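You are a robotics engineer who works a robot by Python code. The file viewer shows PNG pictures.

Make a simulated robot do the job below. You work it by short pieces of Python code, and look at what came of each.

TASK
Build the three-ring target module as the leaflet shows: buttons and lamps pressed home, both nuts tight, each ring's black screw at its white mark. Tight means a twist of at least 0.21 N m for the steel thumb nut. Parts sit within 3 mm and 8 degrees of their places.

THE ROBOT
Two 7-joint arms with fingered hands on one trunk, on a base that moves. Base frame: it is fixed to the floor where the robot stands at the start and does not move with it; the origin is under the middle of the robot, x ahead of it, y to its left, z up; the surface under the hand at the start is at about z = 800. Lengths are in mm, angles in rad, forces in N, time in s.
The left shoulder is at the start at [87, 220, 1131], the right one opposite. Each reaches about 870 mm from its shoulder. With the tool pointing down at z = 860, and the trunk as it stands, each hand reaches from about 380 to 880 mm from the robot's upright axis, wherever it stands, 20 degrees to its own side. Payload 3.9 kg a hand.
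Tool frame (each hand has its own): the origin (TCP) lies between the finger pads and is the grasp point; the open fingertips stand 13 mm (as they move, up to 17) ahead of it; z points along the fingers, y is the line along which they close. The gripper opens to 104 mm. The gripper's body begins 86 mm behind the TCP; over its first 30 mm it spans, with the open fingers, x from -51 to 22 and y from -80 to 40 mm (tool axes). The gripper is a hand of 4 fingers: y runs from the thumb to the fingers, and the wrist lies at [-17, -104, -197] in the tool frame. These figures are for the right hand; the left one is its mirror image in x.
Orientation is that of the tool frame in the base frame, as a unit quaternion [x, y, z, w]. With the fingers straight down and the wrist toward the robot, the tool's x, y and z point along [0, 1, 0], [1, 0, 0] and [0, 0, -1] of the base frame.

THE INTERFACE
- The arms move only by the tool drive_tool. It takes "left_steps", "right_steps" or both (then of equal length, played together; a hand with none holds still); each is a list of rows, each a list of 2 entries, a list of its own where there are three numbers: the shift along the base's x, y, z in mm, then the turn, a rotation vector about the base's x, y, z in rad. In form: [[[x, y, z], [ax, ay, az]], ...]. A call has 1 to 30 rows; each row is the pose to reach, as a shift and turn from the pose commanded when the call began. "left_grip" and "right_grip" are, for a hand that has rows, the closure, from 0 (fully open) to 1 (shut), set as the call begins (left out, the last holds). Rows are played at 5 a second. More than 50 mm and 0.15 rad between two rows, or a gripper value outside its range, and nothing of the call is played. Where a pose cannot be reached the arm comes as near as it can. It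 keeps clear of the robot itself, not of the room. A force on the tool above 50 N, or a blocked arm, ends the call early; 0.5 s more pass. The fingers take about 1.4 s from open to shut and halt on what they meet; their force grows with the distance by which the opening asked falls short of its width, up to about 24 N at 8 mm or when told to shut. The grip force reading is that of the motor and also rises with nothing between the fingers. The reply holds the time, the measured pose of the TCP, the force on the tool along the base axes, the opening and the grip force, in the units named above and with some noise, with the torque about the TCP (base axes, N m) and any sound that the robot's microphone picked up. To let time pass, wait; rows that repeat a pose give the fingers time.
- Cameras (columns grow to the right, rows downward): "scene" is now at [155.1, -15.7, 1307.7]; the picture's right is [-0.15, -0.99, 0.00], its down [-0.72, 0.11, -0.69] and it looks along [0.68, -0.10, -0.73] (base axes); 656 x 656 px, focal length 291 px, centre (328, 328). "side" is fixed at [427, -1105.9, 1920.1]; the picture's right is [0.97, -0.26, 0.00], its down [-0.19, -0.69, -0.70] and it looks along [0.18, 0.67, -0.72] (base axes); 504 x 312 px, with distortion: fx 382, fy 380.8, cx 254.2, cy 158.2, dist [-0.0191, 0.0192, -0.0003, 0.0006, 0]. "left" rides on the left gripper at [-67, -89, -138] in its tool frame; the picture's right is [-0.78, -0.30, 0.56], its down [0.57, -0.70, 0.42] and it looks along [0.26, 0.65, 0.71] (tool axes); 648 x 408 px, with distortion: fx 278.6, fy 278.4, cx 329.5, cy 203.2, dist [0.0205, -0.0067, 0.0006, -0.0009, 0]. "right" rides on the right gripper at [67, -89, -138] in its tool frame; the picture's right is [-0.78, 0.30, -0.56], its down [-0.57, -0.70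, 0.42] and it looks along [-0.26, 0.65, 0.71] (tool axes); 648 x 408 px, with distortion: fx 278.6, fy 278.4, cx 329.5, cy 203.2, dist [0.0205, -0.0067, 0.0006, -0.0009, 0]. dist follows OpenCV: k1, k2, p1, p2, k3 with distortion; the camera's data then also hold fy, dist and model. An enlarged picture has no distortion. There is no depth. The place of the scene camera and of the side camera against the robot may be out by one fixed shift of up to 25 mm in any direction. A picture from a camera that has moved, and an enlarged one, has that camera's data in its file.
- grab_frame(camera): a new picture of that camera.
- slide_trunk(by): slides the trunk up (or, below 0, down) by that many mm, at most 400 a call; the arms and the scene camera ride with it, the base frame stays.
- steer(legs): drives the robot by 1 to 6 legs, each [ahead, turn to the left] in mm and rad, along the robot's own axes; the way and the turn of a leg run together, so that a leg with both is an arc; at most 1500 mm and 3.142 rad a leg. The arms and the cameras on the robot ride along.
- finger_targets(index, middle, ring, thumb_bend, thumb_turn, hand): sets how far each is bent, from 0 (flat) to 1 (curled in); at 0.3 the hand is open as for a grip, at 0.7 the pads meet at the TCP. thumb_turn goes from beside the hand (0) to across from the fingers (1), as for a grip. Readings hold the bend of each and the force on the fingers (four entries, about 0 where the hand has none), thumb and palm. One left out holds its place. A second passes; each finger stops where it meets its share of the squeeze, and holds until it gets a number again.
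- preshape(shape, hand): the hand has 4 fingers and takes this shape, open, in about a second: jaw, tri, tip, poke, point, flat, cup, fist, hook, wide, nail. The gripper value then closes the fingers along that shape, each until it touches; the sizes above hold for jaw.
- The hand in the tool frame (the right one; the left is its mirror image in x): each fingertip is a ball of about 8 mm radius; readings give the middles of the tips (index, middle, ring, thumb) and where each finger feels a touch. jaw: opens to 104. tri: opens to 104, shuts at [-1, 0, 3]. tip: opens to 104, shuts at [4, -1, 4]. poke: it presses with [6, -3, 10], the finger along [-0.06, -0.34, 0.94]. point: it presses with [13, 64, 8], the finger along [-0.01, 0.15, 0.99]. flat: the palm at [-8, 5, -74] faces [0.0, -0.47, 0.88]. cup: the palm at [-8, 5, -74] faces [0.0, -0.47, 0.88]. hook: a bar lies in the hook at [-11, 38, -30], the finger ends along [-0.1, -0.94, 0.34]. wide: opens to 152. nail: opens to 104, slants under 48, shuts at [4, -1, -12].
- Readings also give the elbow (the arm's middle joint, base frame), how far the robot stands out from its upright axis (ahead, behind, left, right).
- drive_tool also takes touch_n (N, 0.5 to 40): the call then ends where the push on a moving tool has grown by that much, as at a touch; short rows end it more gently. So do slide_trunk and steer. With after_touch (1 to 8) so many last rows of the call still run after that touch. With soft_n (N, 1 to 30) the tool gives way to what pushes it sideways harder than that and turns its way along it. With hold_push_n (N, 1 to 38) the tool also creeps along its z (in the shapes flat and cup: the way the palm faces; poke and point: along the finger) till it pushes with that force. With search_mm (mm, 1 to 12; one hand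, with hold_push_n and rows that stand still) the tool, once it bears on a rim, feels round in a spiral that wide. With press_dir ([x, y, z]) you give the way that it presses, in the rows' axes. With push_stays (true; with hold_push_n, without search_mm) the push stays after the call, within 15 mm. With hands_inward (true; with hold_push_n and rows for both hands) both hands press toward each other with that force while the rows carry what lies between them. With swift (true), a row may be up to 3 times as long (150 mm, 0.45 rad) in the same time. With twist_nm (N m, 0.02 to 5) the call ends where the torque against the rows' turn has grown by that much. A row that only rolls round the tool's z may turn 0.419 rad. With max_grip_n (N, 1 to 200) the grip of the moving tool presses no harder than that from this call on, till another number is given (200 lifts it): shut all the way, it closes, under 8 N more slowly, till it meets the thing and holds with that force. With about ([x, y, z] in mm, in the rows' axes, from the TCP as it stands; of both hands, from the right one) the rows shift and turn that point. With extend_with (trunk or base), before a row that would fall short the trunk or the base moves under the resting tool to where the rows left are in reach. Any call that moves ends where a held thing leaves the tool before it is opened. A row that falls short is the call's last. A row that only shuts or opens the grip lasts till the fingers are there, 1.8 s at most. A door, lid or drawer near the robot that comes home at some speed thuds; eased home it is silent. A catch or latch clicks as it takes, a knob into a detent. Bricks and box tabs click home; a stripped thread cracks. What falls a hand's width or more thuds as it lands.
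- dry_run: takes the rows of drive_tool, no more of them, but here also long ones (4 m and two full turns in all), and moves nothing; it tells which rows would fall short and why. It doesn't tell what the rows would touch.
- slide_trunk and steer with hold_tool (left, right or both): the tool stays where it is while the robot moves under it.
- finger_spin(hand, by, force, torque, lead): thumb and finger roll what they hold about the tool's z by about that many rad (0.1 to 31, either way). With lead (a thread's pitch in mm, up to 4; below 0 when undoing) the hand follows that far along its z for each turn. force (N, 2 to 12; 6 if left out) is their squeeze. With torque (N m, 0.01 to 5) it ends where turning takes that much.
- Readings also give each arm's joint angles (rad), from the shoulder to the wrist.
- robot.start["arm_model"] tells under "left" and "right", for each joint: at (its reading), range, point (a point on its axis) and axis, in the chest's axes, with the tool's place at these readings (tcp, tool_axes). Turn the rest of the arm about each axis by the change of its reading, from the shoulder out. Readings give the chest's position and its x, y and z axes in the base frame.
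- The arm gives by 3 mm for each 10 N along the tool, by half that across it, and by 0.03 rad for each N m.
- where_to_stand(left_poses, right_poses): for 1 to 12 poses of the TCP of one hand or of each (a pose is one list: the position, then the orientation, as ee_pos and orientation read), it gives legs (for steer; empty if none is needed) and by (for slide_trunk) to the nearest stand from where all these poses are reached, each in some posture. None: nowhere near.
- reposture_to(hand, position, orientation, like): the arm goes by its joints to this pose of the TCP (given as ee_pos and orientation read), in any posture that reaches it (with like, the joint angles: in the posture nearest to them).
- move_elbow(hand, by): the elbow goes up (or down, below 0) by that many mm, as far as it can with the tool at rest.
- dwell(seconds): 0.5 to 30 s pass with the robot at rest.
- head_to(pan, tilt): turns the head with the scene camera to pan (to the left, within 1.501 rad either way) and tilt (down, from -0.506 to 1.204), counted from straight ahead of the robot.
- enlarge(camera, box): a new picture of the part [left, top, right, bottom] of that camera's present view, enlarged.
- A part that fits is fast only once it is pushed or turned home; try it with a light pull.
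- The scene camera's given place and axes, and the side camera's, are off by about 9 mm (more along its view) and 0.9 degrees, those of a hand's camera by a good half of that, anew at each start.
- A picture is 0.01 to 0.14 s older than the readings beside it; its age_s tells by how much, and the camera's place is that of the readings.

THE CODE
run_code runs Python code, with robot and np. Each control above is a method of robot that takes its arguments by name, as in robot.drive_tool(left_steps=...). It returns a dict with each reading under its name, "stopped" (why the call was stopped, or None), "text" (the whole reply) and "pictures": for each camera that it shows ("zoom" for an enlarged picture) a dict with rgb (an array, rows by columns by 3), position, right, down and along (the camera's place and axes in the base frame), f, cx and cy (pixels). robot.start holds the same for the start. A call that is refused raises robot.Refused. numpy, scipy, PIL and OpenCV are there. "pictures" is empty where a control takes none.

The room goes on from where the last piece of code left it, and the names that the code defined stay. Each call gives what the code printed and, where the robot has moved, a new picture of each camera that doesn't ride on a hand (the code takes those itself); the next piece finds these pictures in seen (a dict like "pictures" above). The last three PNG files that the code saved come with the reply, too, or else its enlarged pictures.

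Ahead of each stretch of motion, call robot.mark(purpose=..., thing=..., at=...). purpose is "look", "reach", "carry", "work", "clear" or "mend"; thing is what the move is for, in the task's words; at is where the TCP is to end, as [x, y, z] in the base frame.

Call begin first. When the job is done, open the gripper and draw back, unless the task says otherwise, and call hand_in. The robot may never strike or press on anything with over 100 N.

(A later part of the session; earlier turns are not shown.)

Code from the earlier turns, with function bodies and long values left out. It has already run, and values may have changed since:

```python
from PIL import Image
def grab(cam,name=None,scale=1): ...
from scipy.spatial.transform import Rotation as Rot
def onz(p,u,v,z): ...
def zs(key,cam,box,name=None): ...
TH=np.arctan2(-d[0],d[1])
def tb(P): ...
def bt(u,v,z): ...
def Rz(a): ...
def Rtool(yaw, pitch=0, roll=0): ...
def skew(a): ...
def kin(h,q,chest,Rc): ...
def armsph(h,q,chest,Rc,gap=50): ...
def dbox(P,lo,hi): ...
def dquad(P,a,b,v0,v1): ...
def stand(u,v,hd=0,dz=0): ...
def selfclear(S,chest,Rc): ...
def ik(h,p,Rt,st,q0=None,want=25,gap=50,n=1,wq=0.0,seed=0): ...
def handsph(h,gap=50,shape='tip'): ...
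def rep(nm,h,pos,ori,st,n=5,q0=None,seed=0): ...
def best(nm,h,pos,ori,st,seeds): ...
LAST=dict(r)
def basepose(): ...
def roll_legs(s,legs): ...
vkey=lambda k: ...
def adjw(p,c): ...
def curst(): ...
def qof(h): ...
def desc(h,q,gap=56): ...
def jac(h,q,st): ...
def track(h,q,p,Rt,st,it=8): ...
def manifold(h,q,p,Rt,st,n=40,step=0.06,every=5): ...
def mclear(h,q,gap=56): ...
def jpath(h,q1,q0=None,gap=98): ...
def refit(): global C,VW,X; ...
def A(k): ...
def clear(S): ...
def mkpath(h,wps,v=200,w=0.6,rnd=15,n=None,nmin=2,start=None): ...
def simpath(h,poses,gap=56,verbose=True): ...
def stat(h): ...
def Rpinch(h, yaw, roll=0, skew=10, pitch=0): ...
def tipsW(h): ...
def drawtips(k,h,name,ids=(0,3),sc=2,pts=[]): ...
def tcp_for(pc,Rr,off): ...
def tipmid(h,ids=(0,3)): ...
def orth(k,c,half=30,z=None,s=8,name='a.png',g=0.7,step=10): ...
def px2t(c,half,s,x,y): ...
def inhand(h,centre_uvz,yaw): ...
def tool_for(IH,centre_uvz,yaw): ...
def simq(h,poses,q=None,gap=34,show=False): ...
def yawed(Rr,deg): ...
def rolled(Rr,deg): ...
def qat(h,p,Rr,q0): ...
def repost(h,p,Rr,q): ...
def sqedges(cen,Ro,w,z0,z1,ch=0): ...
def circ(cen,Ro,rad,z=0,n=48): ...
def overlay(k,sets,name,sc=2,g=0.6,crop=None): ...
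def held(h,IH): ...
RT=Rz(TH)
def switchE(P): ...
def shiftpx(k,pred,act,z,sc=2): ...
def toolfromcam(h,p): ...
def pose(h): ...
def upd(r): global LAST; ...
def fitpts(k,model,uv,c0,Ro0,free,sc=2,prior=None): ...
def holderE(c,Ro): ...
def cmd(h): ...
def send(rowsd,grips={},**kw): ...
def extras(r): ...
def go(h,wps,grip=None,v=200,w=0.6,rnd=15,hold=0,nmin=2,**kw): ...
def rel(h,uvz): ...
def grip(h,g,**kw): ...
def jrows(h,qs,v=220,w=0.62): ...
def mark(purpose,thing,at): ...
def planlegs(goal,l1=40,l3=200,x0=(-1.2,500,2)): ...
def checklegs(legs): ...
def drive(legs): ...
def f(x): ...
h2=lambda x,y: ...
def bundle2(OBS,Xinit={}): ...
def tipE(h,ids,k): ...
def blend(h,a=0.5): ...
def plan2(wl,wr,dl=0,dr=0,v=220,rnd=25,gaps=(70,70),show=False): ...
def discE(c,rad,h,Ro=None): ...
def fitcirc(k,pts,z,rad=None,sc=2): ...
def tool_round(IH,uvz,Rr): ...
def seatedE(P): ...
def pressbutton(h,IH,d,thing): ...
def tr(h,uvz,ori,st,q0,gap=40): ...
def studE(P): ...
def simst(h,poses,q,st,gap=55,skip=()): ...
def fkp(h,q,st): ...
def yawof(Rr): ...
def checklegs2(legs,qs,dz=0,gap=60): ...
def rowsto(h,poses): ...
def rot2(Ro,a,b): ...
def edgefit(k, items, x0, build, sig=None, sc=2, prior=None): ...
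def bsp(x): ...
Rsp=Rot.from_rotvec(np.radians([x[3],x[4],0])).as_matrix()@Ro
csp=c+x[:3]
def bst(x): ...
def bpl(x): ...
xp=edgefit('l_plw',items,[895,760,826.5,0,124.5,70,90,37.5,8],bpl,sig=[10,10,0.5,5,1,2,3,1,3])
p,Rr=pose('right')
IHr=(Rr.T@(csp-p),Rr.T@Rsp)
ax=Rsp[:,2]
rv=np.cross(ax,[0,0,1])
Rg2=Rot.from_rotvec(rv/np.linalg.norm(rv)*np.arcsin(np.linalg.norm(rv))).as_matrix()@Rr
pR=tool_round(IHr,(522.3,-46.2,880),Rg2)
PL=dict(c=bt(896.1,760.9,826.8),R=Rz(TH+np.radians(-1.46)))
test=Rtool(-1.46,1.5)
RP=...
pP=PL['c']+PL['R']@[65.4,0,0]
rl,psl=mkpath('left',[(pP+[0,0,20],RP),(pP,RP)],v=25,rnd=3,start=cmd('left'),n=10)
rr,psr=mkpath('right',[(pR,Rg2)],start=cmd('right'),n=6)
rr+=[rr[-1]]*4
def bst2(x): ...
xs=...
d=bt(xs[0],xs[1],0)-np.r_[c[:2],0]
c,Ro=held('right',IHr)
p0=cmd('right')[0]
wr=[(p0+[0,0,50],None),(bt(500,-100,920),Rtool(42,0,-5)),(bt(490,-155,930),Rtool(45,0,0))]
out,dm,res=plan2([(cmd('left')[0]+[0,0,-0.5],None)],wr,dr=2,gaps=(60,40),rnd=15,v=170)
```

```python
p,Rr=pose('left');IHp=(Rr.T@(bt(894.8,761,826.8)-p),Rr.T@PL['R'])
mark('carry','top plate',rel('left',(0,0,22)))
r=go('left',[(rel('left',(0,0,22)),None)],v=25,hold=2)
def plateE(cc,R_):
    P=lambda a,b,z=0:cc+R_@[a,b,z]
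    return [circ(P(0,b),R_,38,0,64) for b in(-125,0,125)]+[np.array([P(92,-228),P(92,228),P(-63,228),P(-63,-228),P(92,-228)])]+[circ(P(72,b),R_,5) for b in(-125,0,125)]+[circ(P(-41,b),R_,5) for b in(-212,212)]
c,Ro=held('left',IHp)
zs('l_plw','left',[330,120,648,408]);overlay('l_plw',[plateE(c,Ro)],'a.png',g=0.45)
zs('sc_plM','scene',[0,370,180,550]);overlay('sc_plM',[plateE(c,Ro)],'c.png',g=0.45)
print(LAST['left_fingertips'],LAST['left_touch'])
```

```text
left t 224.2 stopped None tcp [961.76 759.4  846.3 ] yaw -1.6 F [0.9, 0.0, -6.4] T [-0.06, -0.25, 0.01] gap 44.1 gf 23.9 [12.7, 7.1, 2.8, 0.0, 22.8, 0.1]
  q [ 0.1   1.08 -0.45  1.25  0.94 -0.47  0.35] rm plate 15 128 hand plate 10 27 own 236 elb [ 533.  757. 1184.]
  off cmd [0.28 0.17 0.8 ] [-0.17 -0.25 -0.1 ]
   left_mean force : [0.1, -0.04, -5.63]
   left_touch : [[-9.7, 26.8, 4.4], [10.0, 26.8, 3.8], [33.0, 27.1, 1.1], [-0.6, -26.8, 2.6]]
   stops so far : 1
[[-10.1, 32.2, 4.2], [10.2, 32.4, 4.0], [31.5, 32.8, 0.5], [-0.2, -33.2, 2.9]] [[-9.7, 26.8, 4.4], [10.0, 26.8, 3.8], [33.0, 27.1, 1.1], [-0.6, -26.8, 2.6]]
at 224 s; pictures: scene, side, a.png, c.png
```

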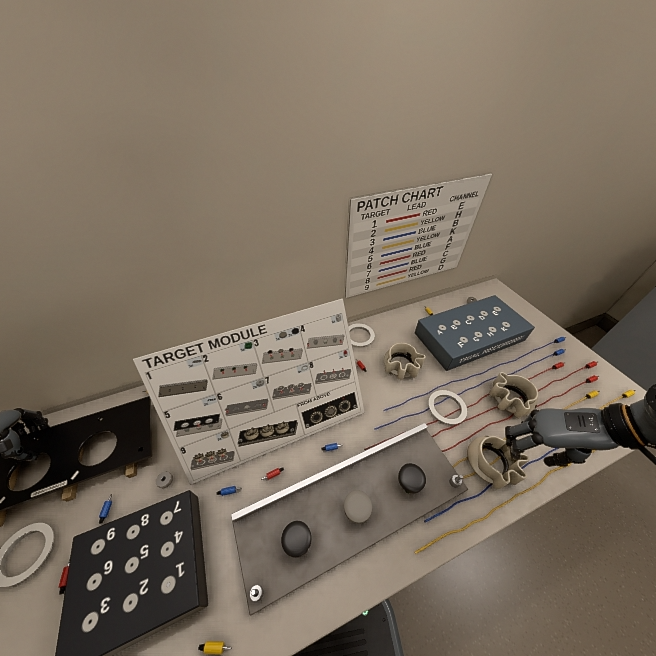

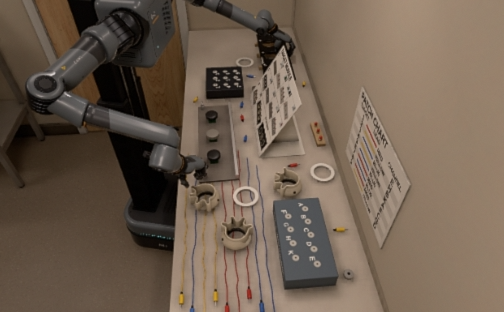

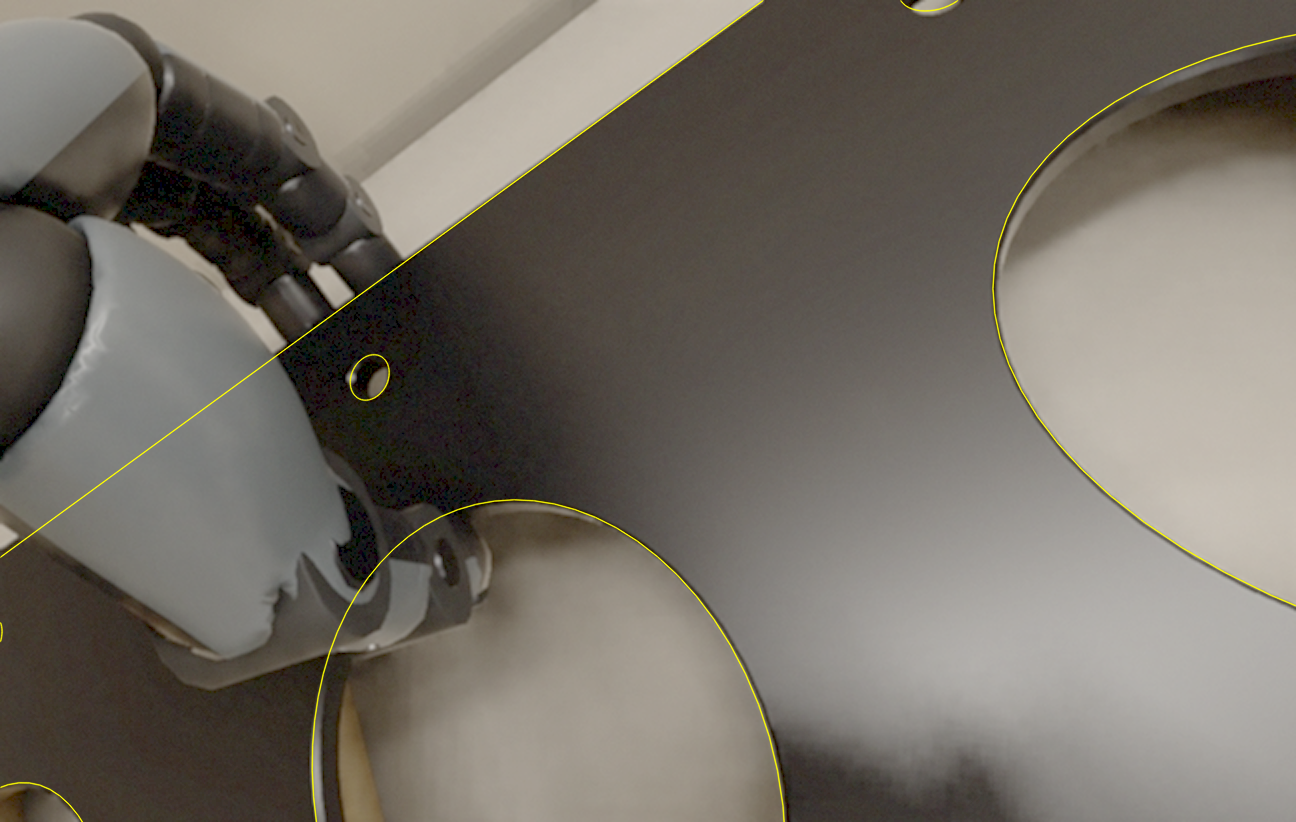

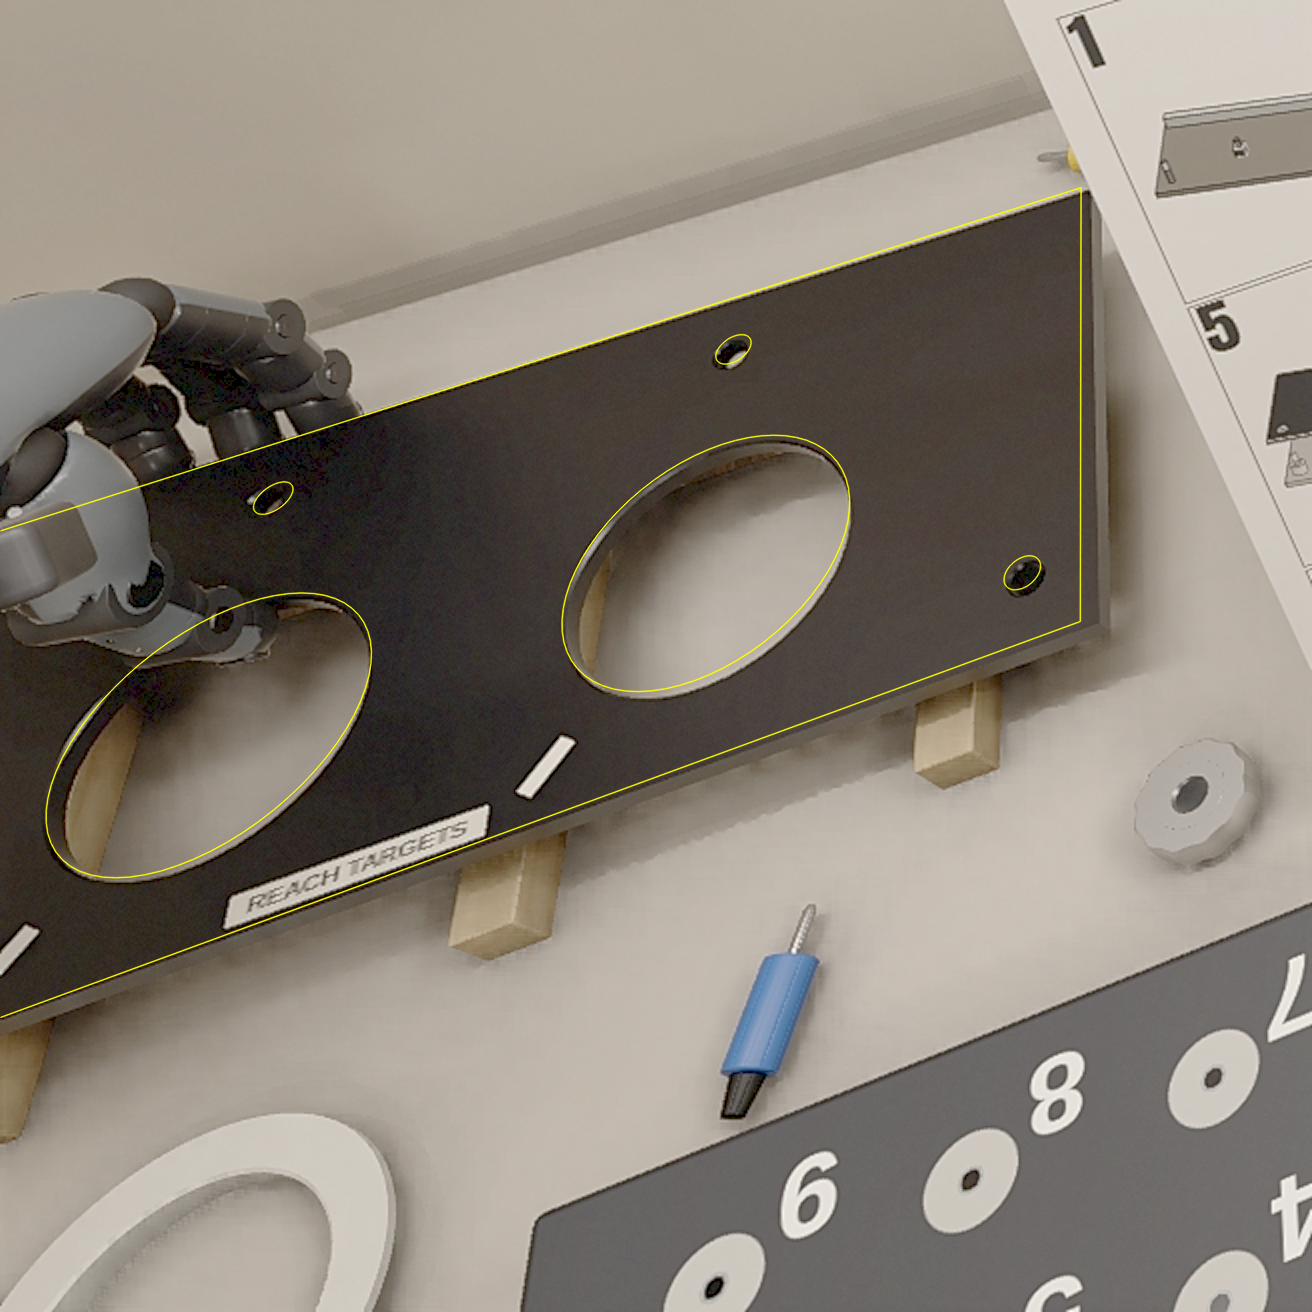

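```python
def tool_plate(IH,cen,Ro): Rr=Ro@IH[1].T;return cen-Rr@IH[0],Rr
RoF=Rz(TH+np.radians(0.2));pH,RH=tool_plate(IHp,bt(563.5,166.9,880),RoF);print(tb(pH))
wl=[(bt(945,762,893),None),(bt(745,745,905),None),(bt(705,560,905),RH),(bt(660,300,900),RH),(pH+bt(2,18,10),RH),(pH,RH)]
rows,ps=mkpath('left',wl,v=165,rnd=25,start=cmd('left'));print(len(rows),simst('left',ps,qof('left'),curst(),55,skip=('plate',)))
mn={}
for p_,R_ in ps:
    cc=p_+R_@IHp[0];Ro_=R_@IHp[1]
    S=np.array([np.r_[cc+Ro_@[a,b,-5],5] for a in np.linspace(-63,92,6) for b in np.linspace(-230,230,24)]);D=clear(S)
    for k in D: mn[k]=min(mn.get(k,1e9),round(D[k].min()))
print(mn)
r=robot.dry_run(left_steps=rows);print(r['text'][:200])
if r['text'].startswith('every row') and mn['leaf']>20:
    mark('carry','top plate',pH)
    r=send({'left':rows+[rows[-1]]})
    c,Ro=held('left',IHp);print(tb(c))
    ST=[bt(521.5,379,856),bt(523.3,-45.5,856)]
    zs('sc_hL','scene',[215,555,295,635]);overlay('sc_hL',[plateE(c,Ro),studE(ST[0])],'a.png',g=0.45)
    zs('sc_hR','scene',[430,435,510,515]);overlay('sc_hR',[plateE(c,Ro),studE(ST[1])],'b.png',g=0.45)
    zs('r_hR','right',[215,130,335,230]);overlay('r_hR',[plateE(c,Ro),studE(ST[1])],'c.png',g=0.45)
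```

```text
[630.08 168.   878.2 ]
28 {'q': array([-0.19, -0.08, -1.06,  1.65, -0.83, -1.42,  1.27]), 'emax': 0.0, 'clear': (48, 'wall', 28), 'own': -2, 'dq': 0.15, 'marg': 0.17}
{'rec': 186, 'box': 28, 'table': 48, 'wall': 70, 'r1': 32, 'r2': 194, 'r3': 93, 'rail': 38, 'plate': 21, 'lamps': 280, 'leaf': 29, 'prop': 129}
every row is in reach
left fingertips at the last pose, as now bent (base frame): [[680.0, 56.0, 876.0], [683.0, 77.0, 876.0], [687.0, 98.0, 880.0], [617.0, 76.0, 876.0]]
left t 230.9 stopped None tcp [632.55 169.55 878.49] yaw -0.4 F [-0.1, -0.5, -5.9] T [-0.07, -0.25, 0.0] gap 43.8 gf 24.2 [12.2, 7.6, 3.6, 0.1, 23.7, 0.1]
  q [-0.    0.06 -1.16  1.7  -0.64 -1.54  1.41] rm box 5 144 hand rail 13 59 own 29 elb [ 427.  516. 1038.]
  off cmd [2.47 1.55 0.29] [ 0.05  0.14 -0.33]
   left_touch : [[-10.0, 26.5, 3.9], [11.9, 26.9, 3.9], [32.9, 26.4, 1.1], [1.1, -28.4, 3.5]]
   stops so far : 1
[565.97 168.83 880.46]
at 231 s; pictures: scene, side, a.png, b.png, c.png
```

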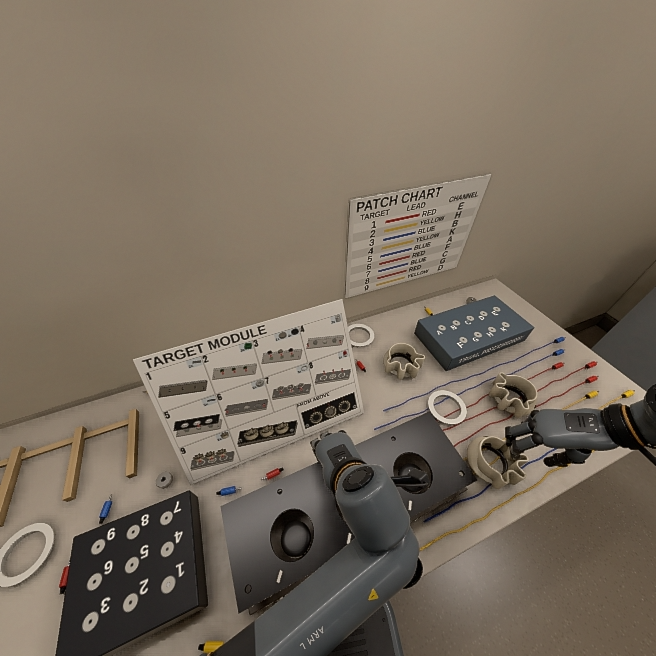

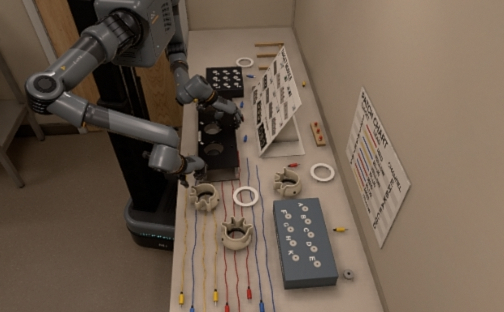

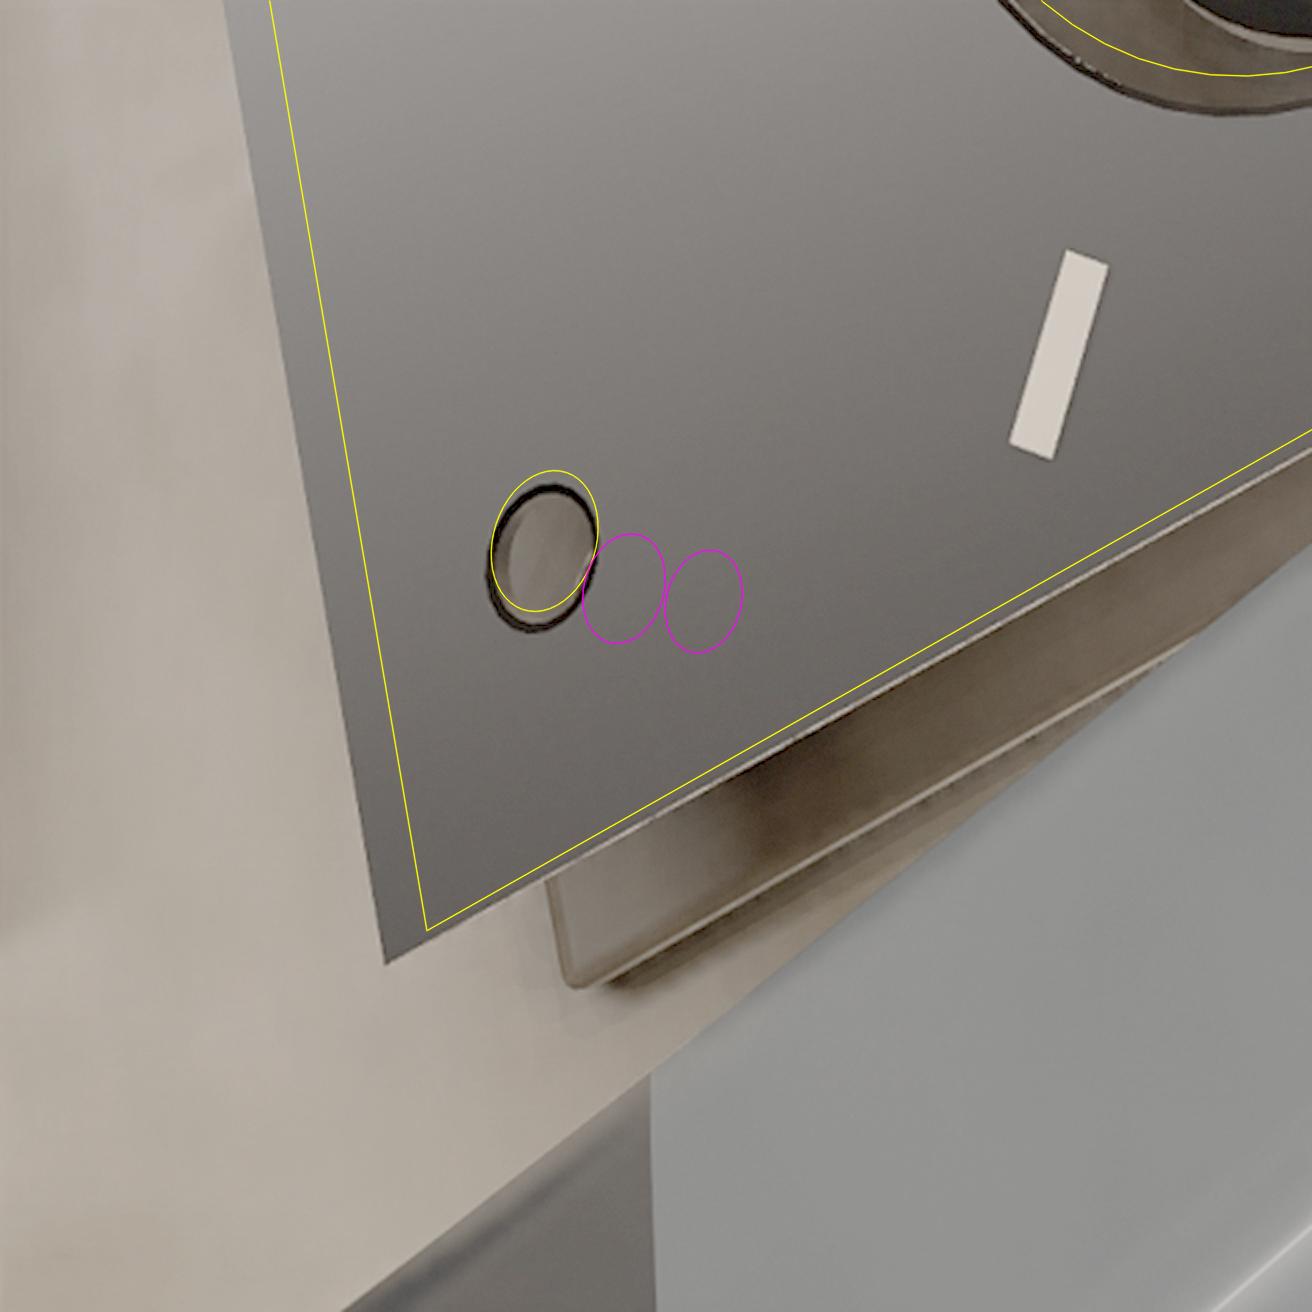

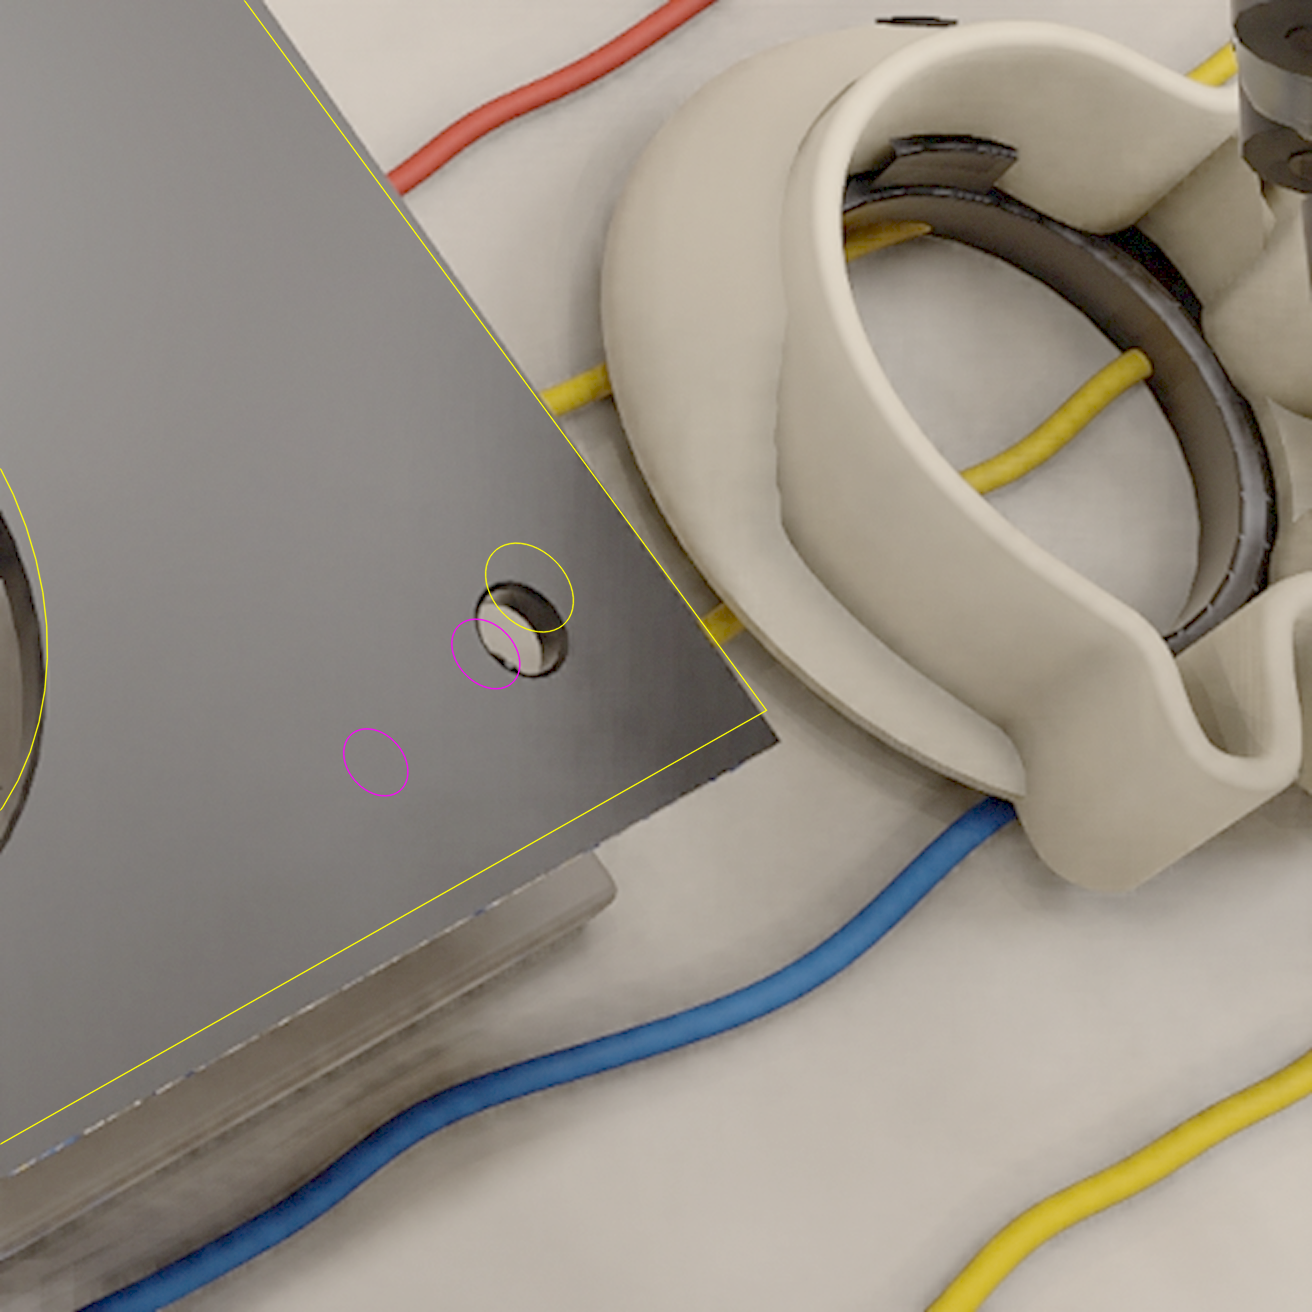

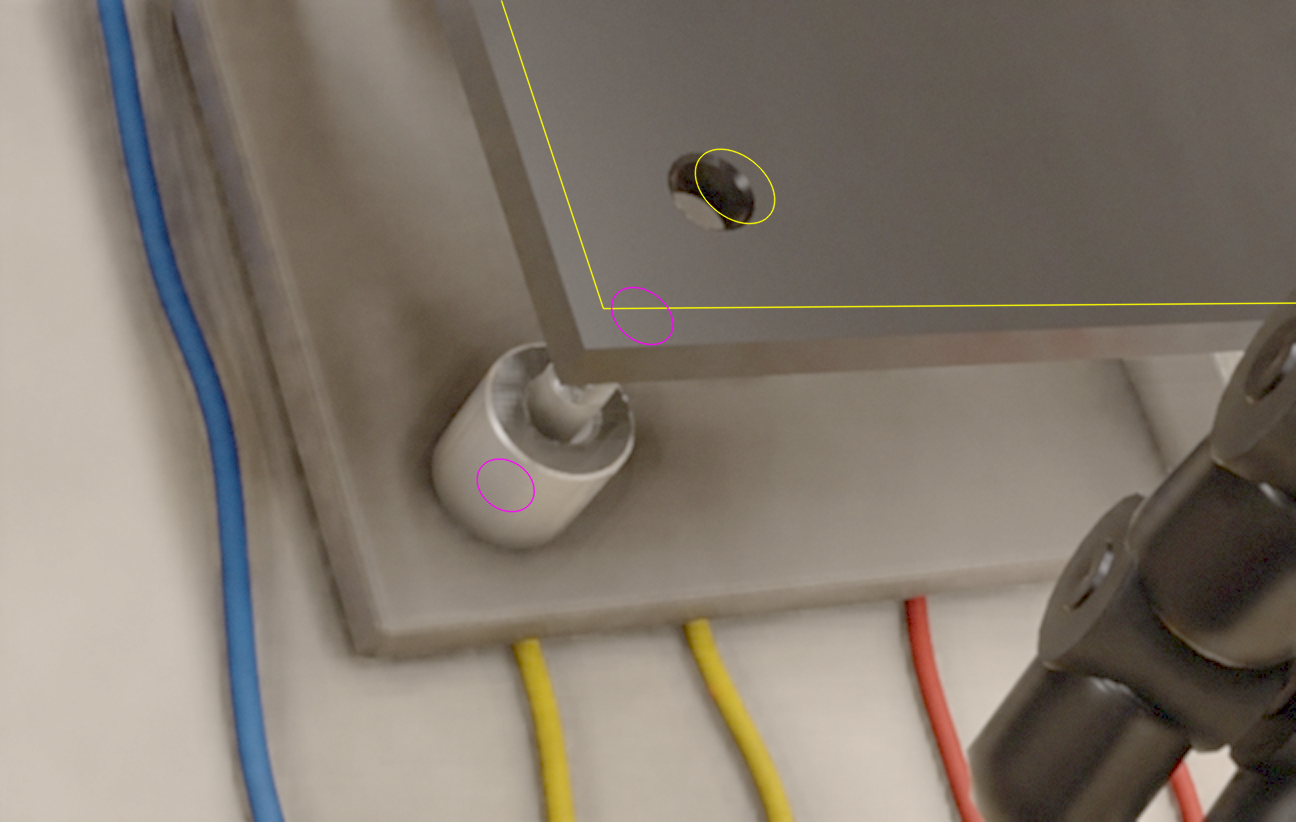

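```python
def OZ(k,x,y,z,sc=2): return tb(onz(A(k),(x+.5)/sc-.5,(y+.5)/sc-.5,z))
print('B1 scene: studL top',OZ('sc_st1',271,338,856,1),'spacer top',OZ('sc_st1',326,372,832,1),'front edge',OZ('sc_st1',250,486,812,1),OZ('sc_st1',650,620,812,1),'end',OZ('sc_st1',238,472,812,1),OZ('sc_st1',560,5,812,1))
print('r_hR: spacer top',OZ('r_hR',561,410,832),'stud',OZ('r_hR',563,410,832),'front',OZ('r_hR',207,15,812),OZ('r_hR',372,600,812),'end',OZ('r_hR',400,631,812),OZ('r_hR',1050,555,812))
print('sc_hL: front',OZ('sc_hL',590,984,812),OZ('sc_hL',1160,660,812),'end',OZ('sc_hL',549,882,812),OZ('sc_hL',565,972,812))
print('sc_hR: front',OZ('sc_hR',0,1245,812),OZ('sc_hR',600,905,812),'end',OZ('sc_hR',590,857,812),OZ('sc_hR',612,886,812))
print('sc_st2: stud base',OZ('sc_st2',551,708,812),'front',OZ('sc_st2',0,1248,812),OZ('sc_st2',760,820,812),'end',OZ('sc_st2',690,672,812),OZ('sc_st2',772,798,812))
for z in (876,880):
    print(z,'L hole',OZ('sc_hL',542,558,z),'corner',OZ('sc_hL',385,964,z),'| R hole scene',OZ('sc_hR',521,629,z),'right cam',OZ('r_hR',711,191,z),'corner',OZ('sc_hR',779,741,z),OZ('r_hR',585,349,z))
zs('l_plw','left',[330,120,648,408]);overlay('l_plw',[plateE(c,Ro)],'a.png',g=0.45)
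```

```text
B1 scene: studL top [517.94 382.07 856.  ] spacer top [517.84 383.09 832.  ] front edge [496.25 396.66 812.  ] [496.7  295.26 812.  ] end [497.88 401.3  812.  ] [606.14 402.46 812.  ]
r_hR: spacer top [522.97 -45.15 832.  ] stud [523.25 -45.17 832.  ] front [501.14  28.98 812.  ] [500.48 -60.42 812.  ] end [502.92 -65.05 812.  ] [610.83 -64.01 812.  ]
sc_hL: front [498.   396.82 812.  ] [497.61 336.57 812.  ] end [507.03 398.86 812.  ] [499.89 398.92 812.  ]
sc_hR: front [498.9   32.92 812.  ] [498.33 -60.36 812.  ] end [503.19 -63.1  812.  ] [499.42 -63.31 812.  ]
sc_st2: stud base [519.99 -45.03 812.  ] front [499.64  56.43 812.  ] [498.72 -60.54 812.  ] end [516.03 -64.47 812.  ] [500.08 -63.74 812.  ]
876 L hole [524.78 382.26 876.  ] corner [503.17 401.92 876.  ] | R hole scene [521.67 -41.28 876.  ] right cam [524.38 -40.85 876.  ] corner [499.58 -60.47 876.  ] [501.62 -61.35 876.  ]
880 L hole [524.35 381.55 880.  ] corner [502.88 401.07 880.  ] | R hole scene [521.25 -39.23 880.  ] right cam [521.39 -43.55 880.  ] corner [499.31 -58.3  880.  ] [499.11 -63.62 880.  ]
at 231 s; pictures: a.png
```

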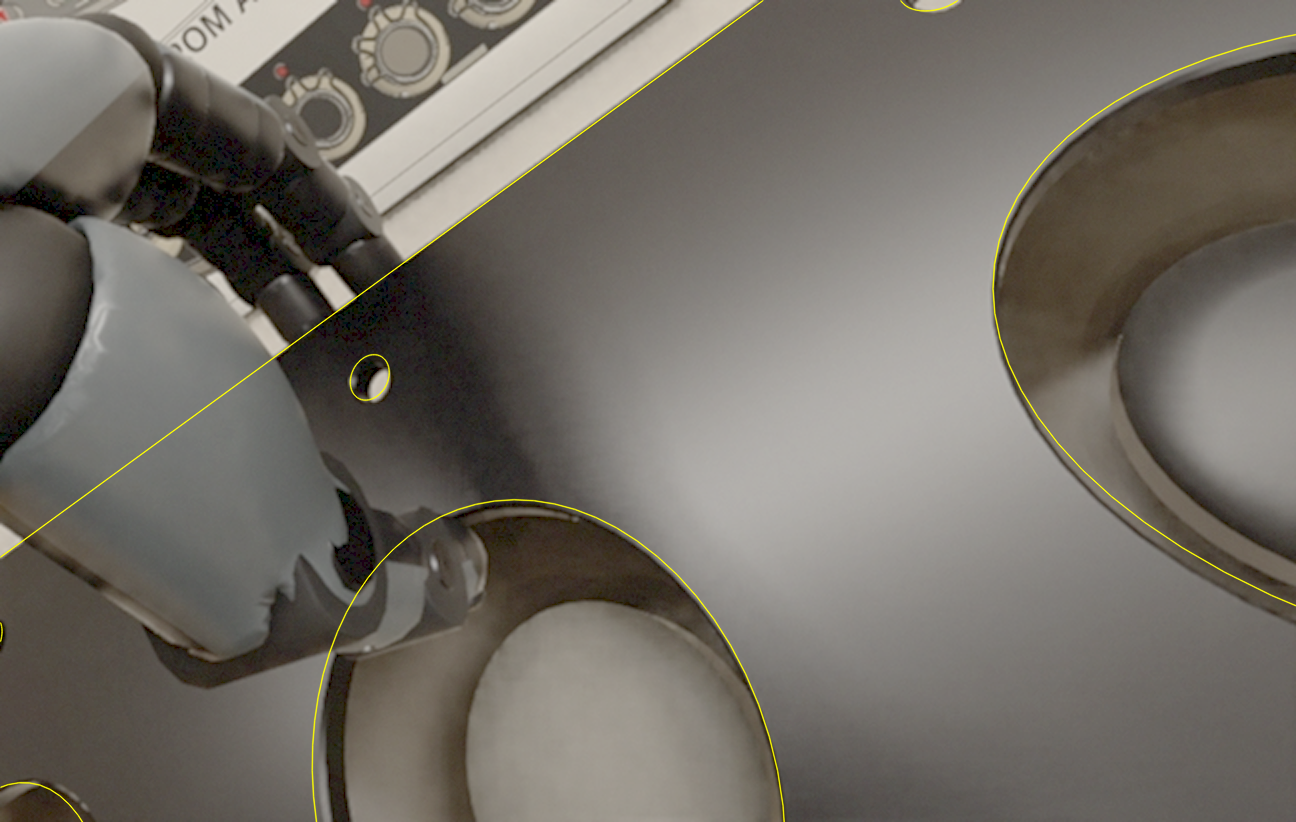

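```python
blend('left',0.5)
p0,R0c=cmd('left');mid=bt(523,170,876.5);Rn=Rz(np.radians(0.33))
p1=mid+Rn@(p0-mid)+bt(-3,-3,-7.5)
r=go('left',[(p1,Rn@R0c)],v=20,nmin=4,hold=1,touch_n=2)
def looks():
    zs('sc_hL','scene',[225,570,285,630]);overlay('sc_hL',[],'a.png',g=0.45)
    zs('sc_hR','scene',[428,452,488,512]);overlay('sc_hR',[],'b.png',g=0.45)
    zs('r_hR','right',[215,130,335,230]);overlay('r_hR',[],'c.png',g=0.45)
looks()
```

```text
left t 232.3 stopped None tcp [629.5  166.56 870.23] yaw 0.1 F [0.9, 0.9, -5.5] T [-0.08, -0.25, -0.01] gap 44.0 gf 23.8 [12.7, 6.9, 3.4, 0.0, 23.1, 0.0]
  q [-0.01  0.04 -1.17  1.67 -0.65 -1.53  1.43] rm box 5 145 hand rail 13 51 own 26 elb [ 424.  513. 1038.]
  off cmd [ 1.19  0.16 -0.61] [ 0.28  0.07 -0.18]
   left_touch : [[-10.3, 27.4, 3.5], [10.9, 26.7, 4.9], [32.1, 25.9, 1.6], [-0.1, -28.0, 3.0]]
   stops so far : 1
at 232 s; pictures: scene, side, a.png, b.png, c.png
```

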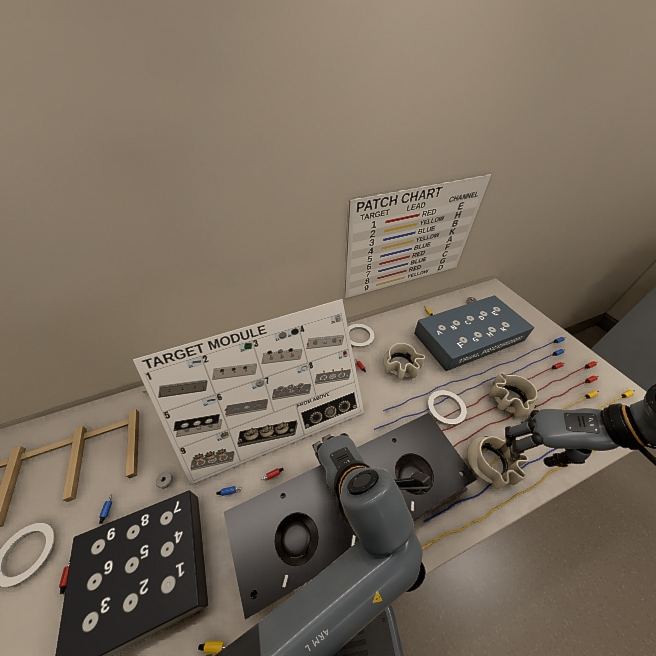

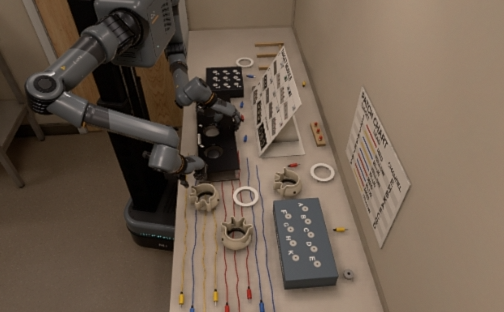

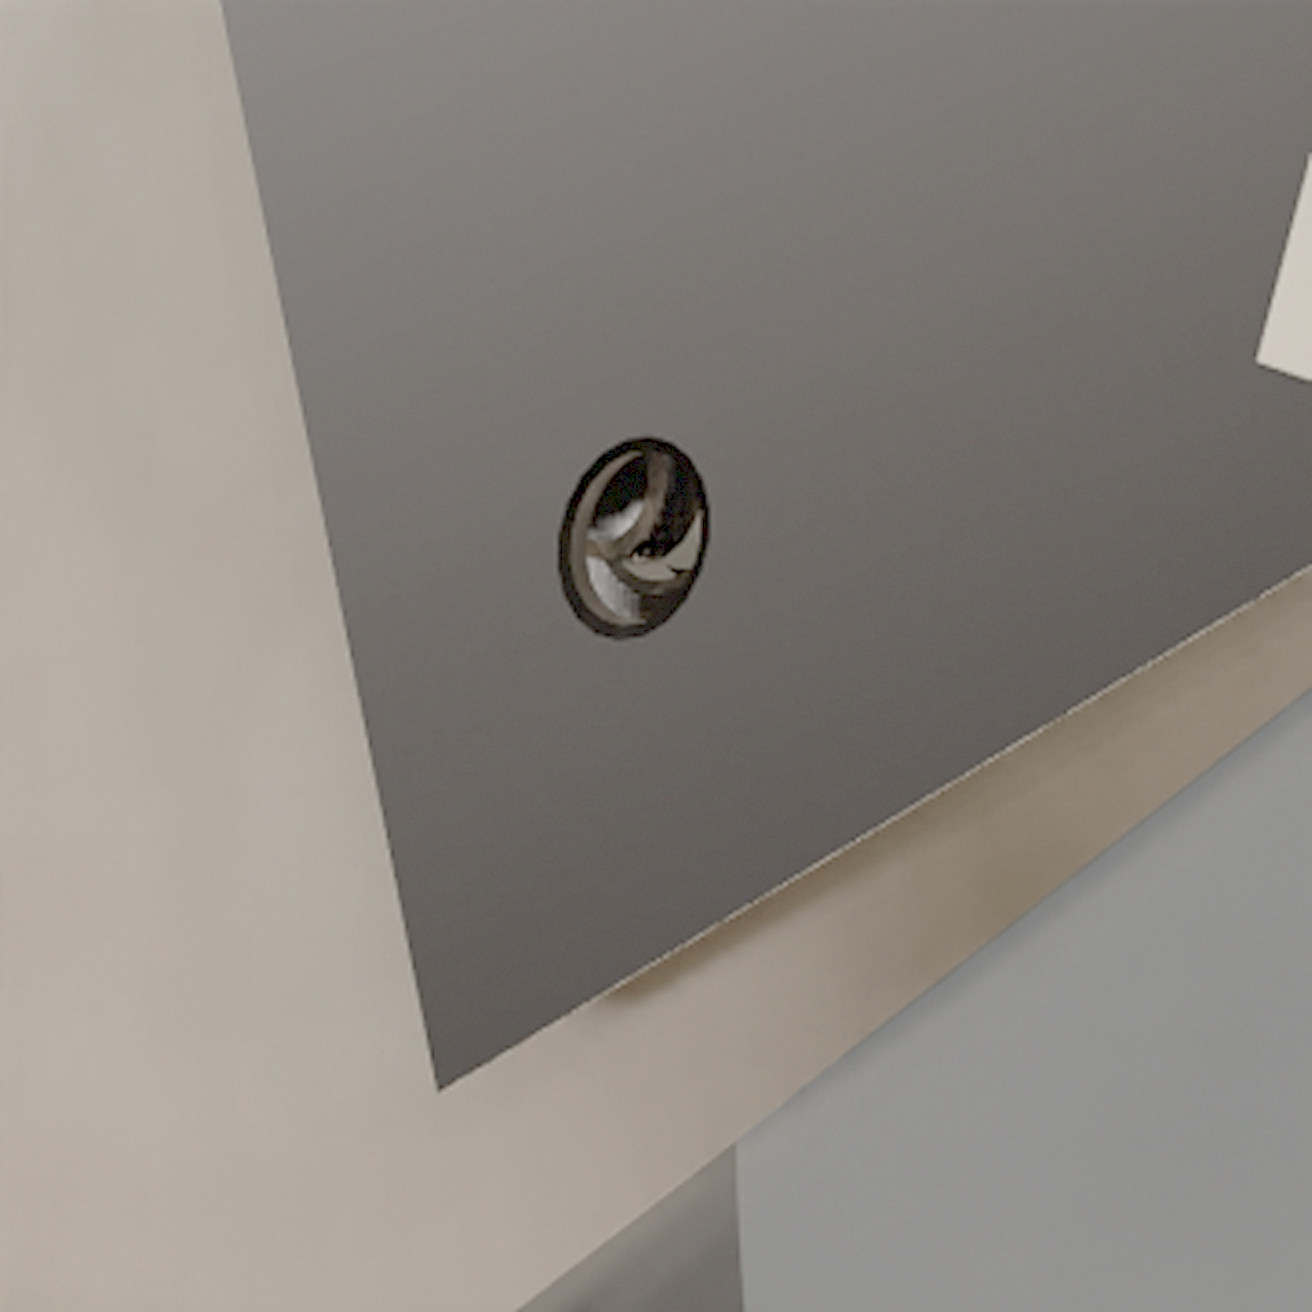

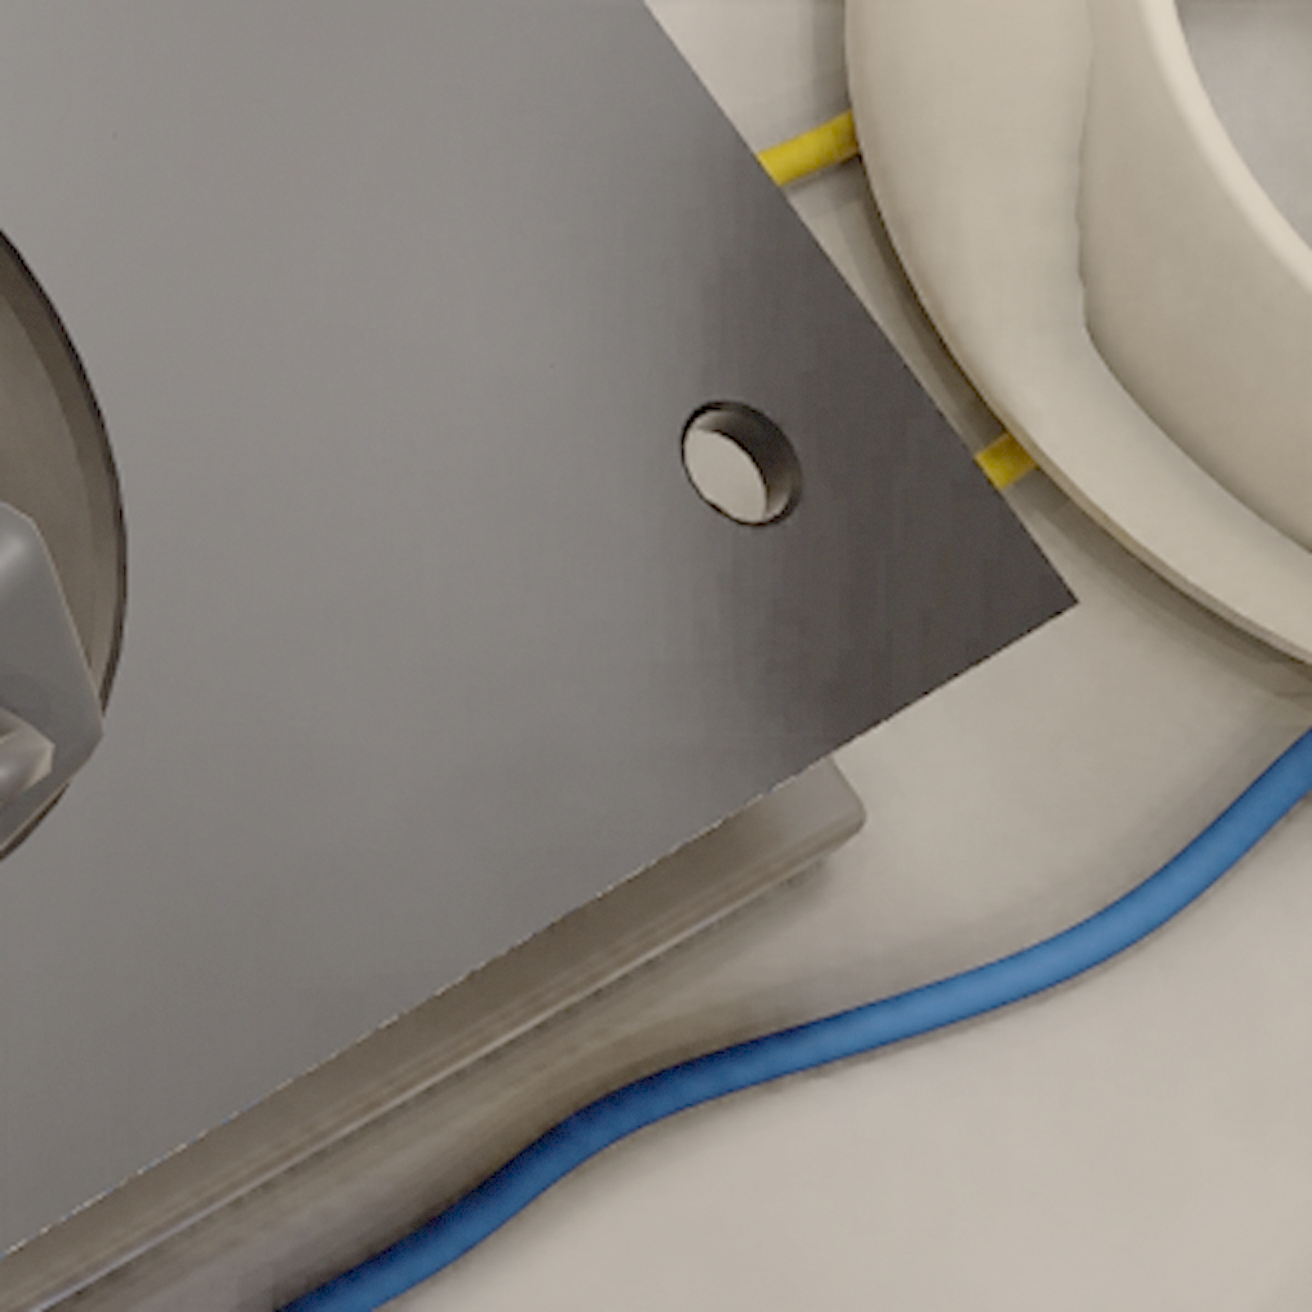

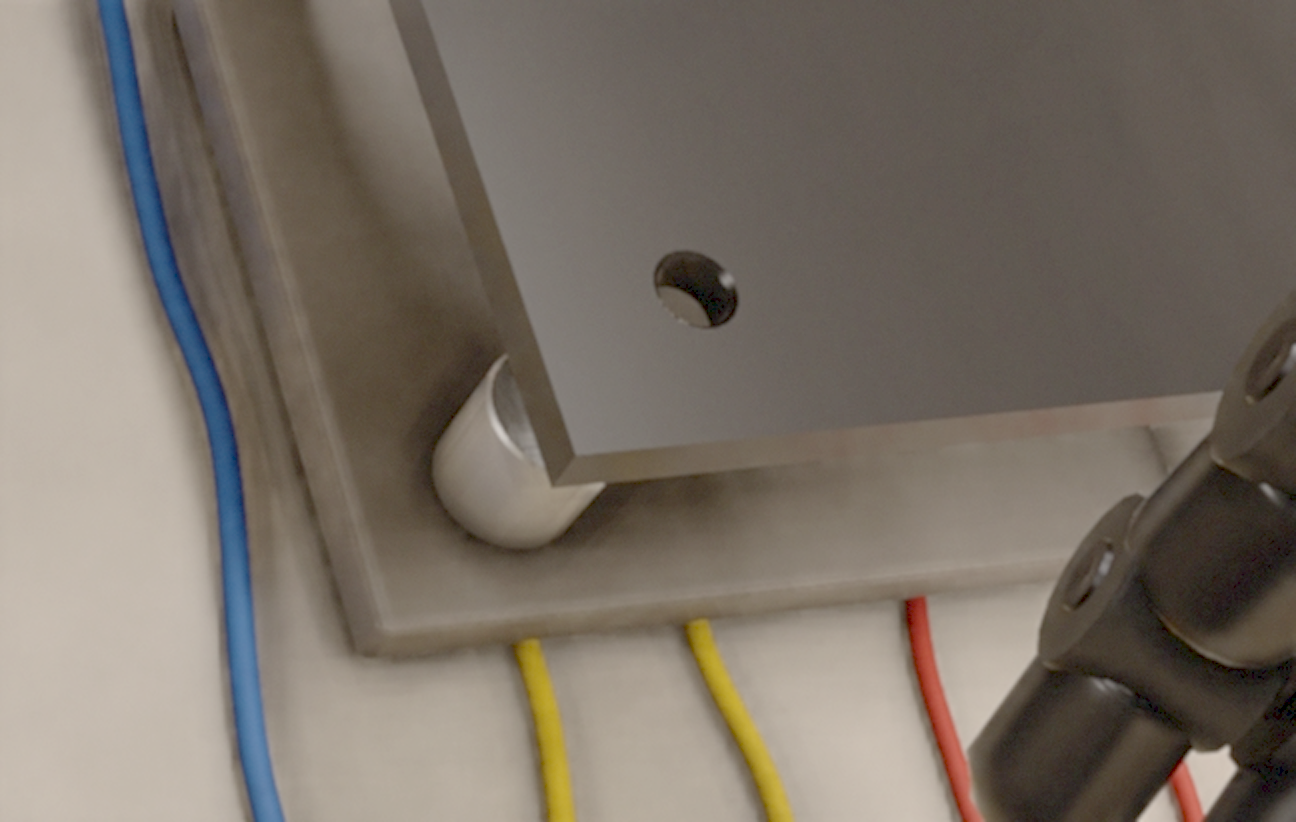

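```python
print('shadow',OZ('sc_hL',622,995,800))
print('sc_hR: front',OZ('sc_hR',0,1300,812),OZ('sc_hR',848,828,812),'end',OZ('sc_hR',830,755,812),OZ('sc_hR',862,808,812))
print('r_hR front',OZ('r_hR',207,15,812),OZ('r_hR',372,600,812),'end',OZ('r_hR',400,631,812),OZ('r_hR',1050,555,812))
for z in (866,868,870):
    print(z,'L hole',OZ('sc_hL',634,537,z),'corner',OZ('sc_hL',440,1091,z),'| R hole scene',OZ('sc_hR',741,463,z),'right cam',OZ('r_hR',696,289,z))
print('thickness',[ (z,OZ('r_hR',554,486,z)) for z in (858,860,862)],OZ('r_hR',577,456,868))
overlay('sc_hL',[[circ(bt(520,379.4,856),RT,4),circ(bt(520,379.4,856),RT,2.8),circ(bt(520,379.4,832),RT,10)]],'a.png',g=0.45,crop=(480,380,860,700))
Image.open('a.png').resize((1140,960),Image.BICUBIC).save('a.png')
```

```text
shadow [496.4  395.36 800.  ]
sc_hR: front [499.76  37.17 812.  ] [498.62 -61.13 812.  ] end [504.28 -64.03 812.  ] [499.42 -63.58 812.  ]
r_hR front [501.03  28.89 812.  ] [500.37 -60.51 812.  ] end [502.81 -65.14 812.  ] [610.71 -64.09 812.  ]
866 L hole [515.58 376.98 866.  ] corner [493.2  396.23 866.  ] | R hole scene [522.84 -46.83 866.  ] right cam [524.85 -48.   866.  ]
868 L hole [515.4  376.65 868.  ] corner [493.09 395.84 868.  ] | R hole scene [522.64 -45.8  868.  ] right cam [523.43 -49.22 868.  ]
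870 L hole [515.21 376.31 870.  ] corner [492.97 395.44 870.  ] | R hole scene [522.43 -44.78 870.  ] right cam [522.   -50.43 870.  ]
thickness [(858, array([503.38, -68.64, 858.  ])), (860, array([502.22, -69.62, 860.  ])), (862, array([501.05, -70.59, 862.  ]))] [501.36 -70.1  868.  ]
at 232 s; pictures: a.png
```

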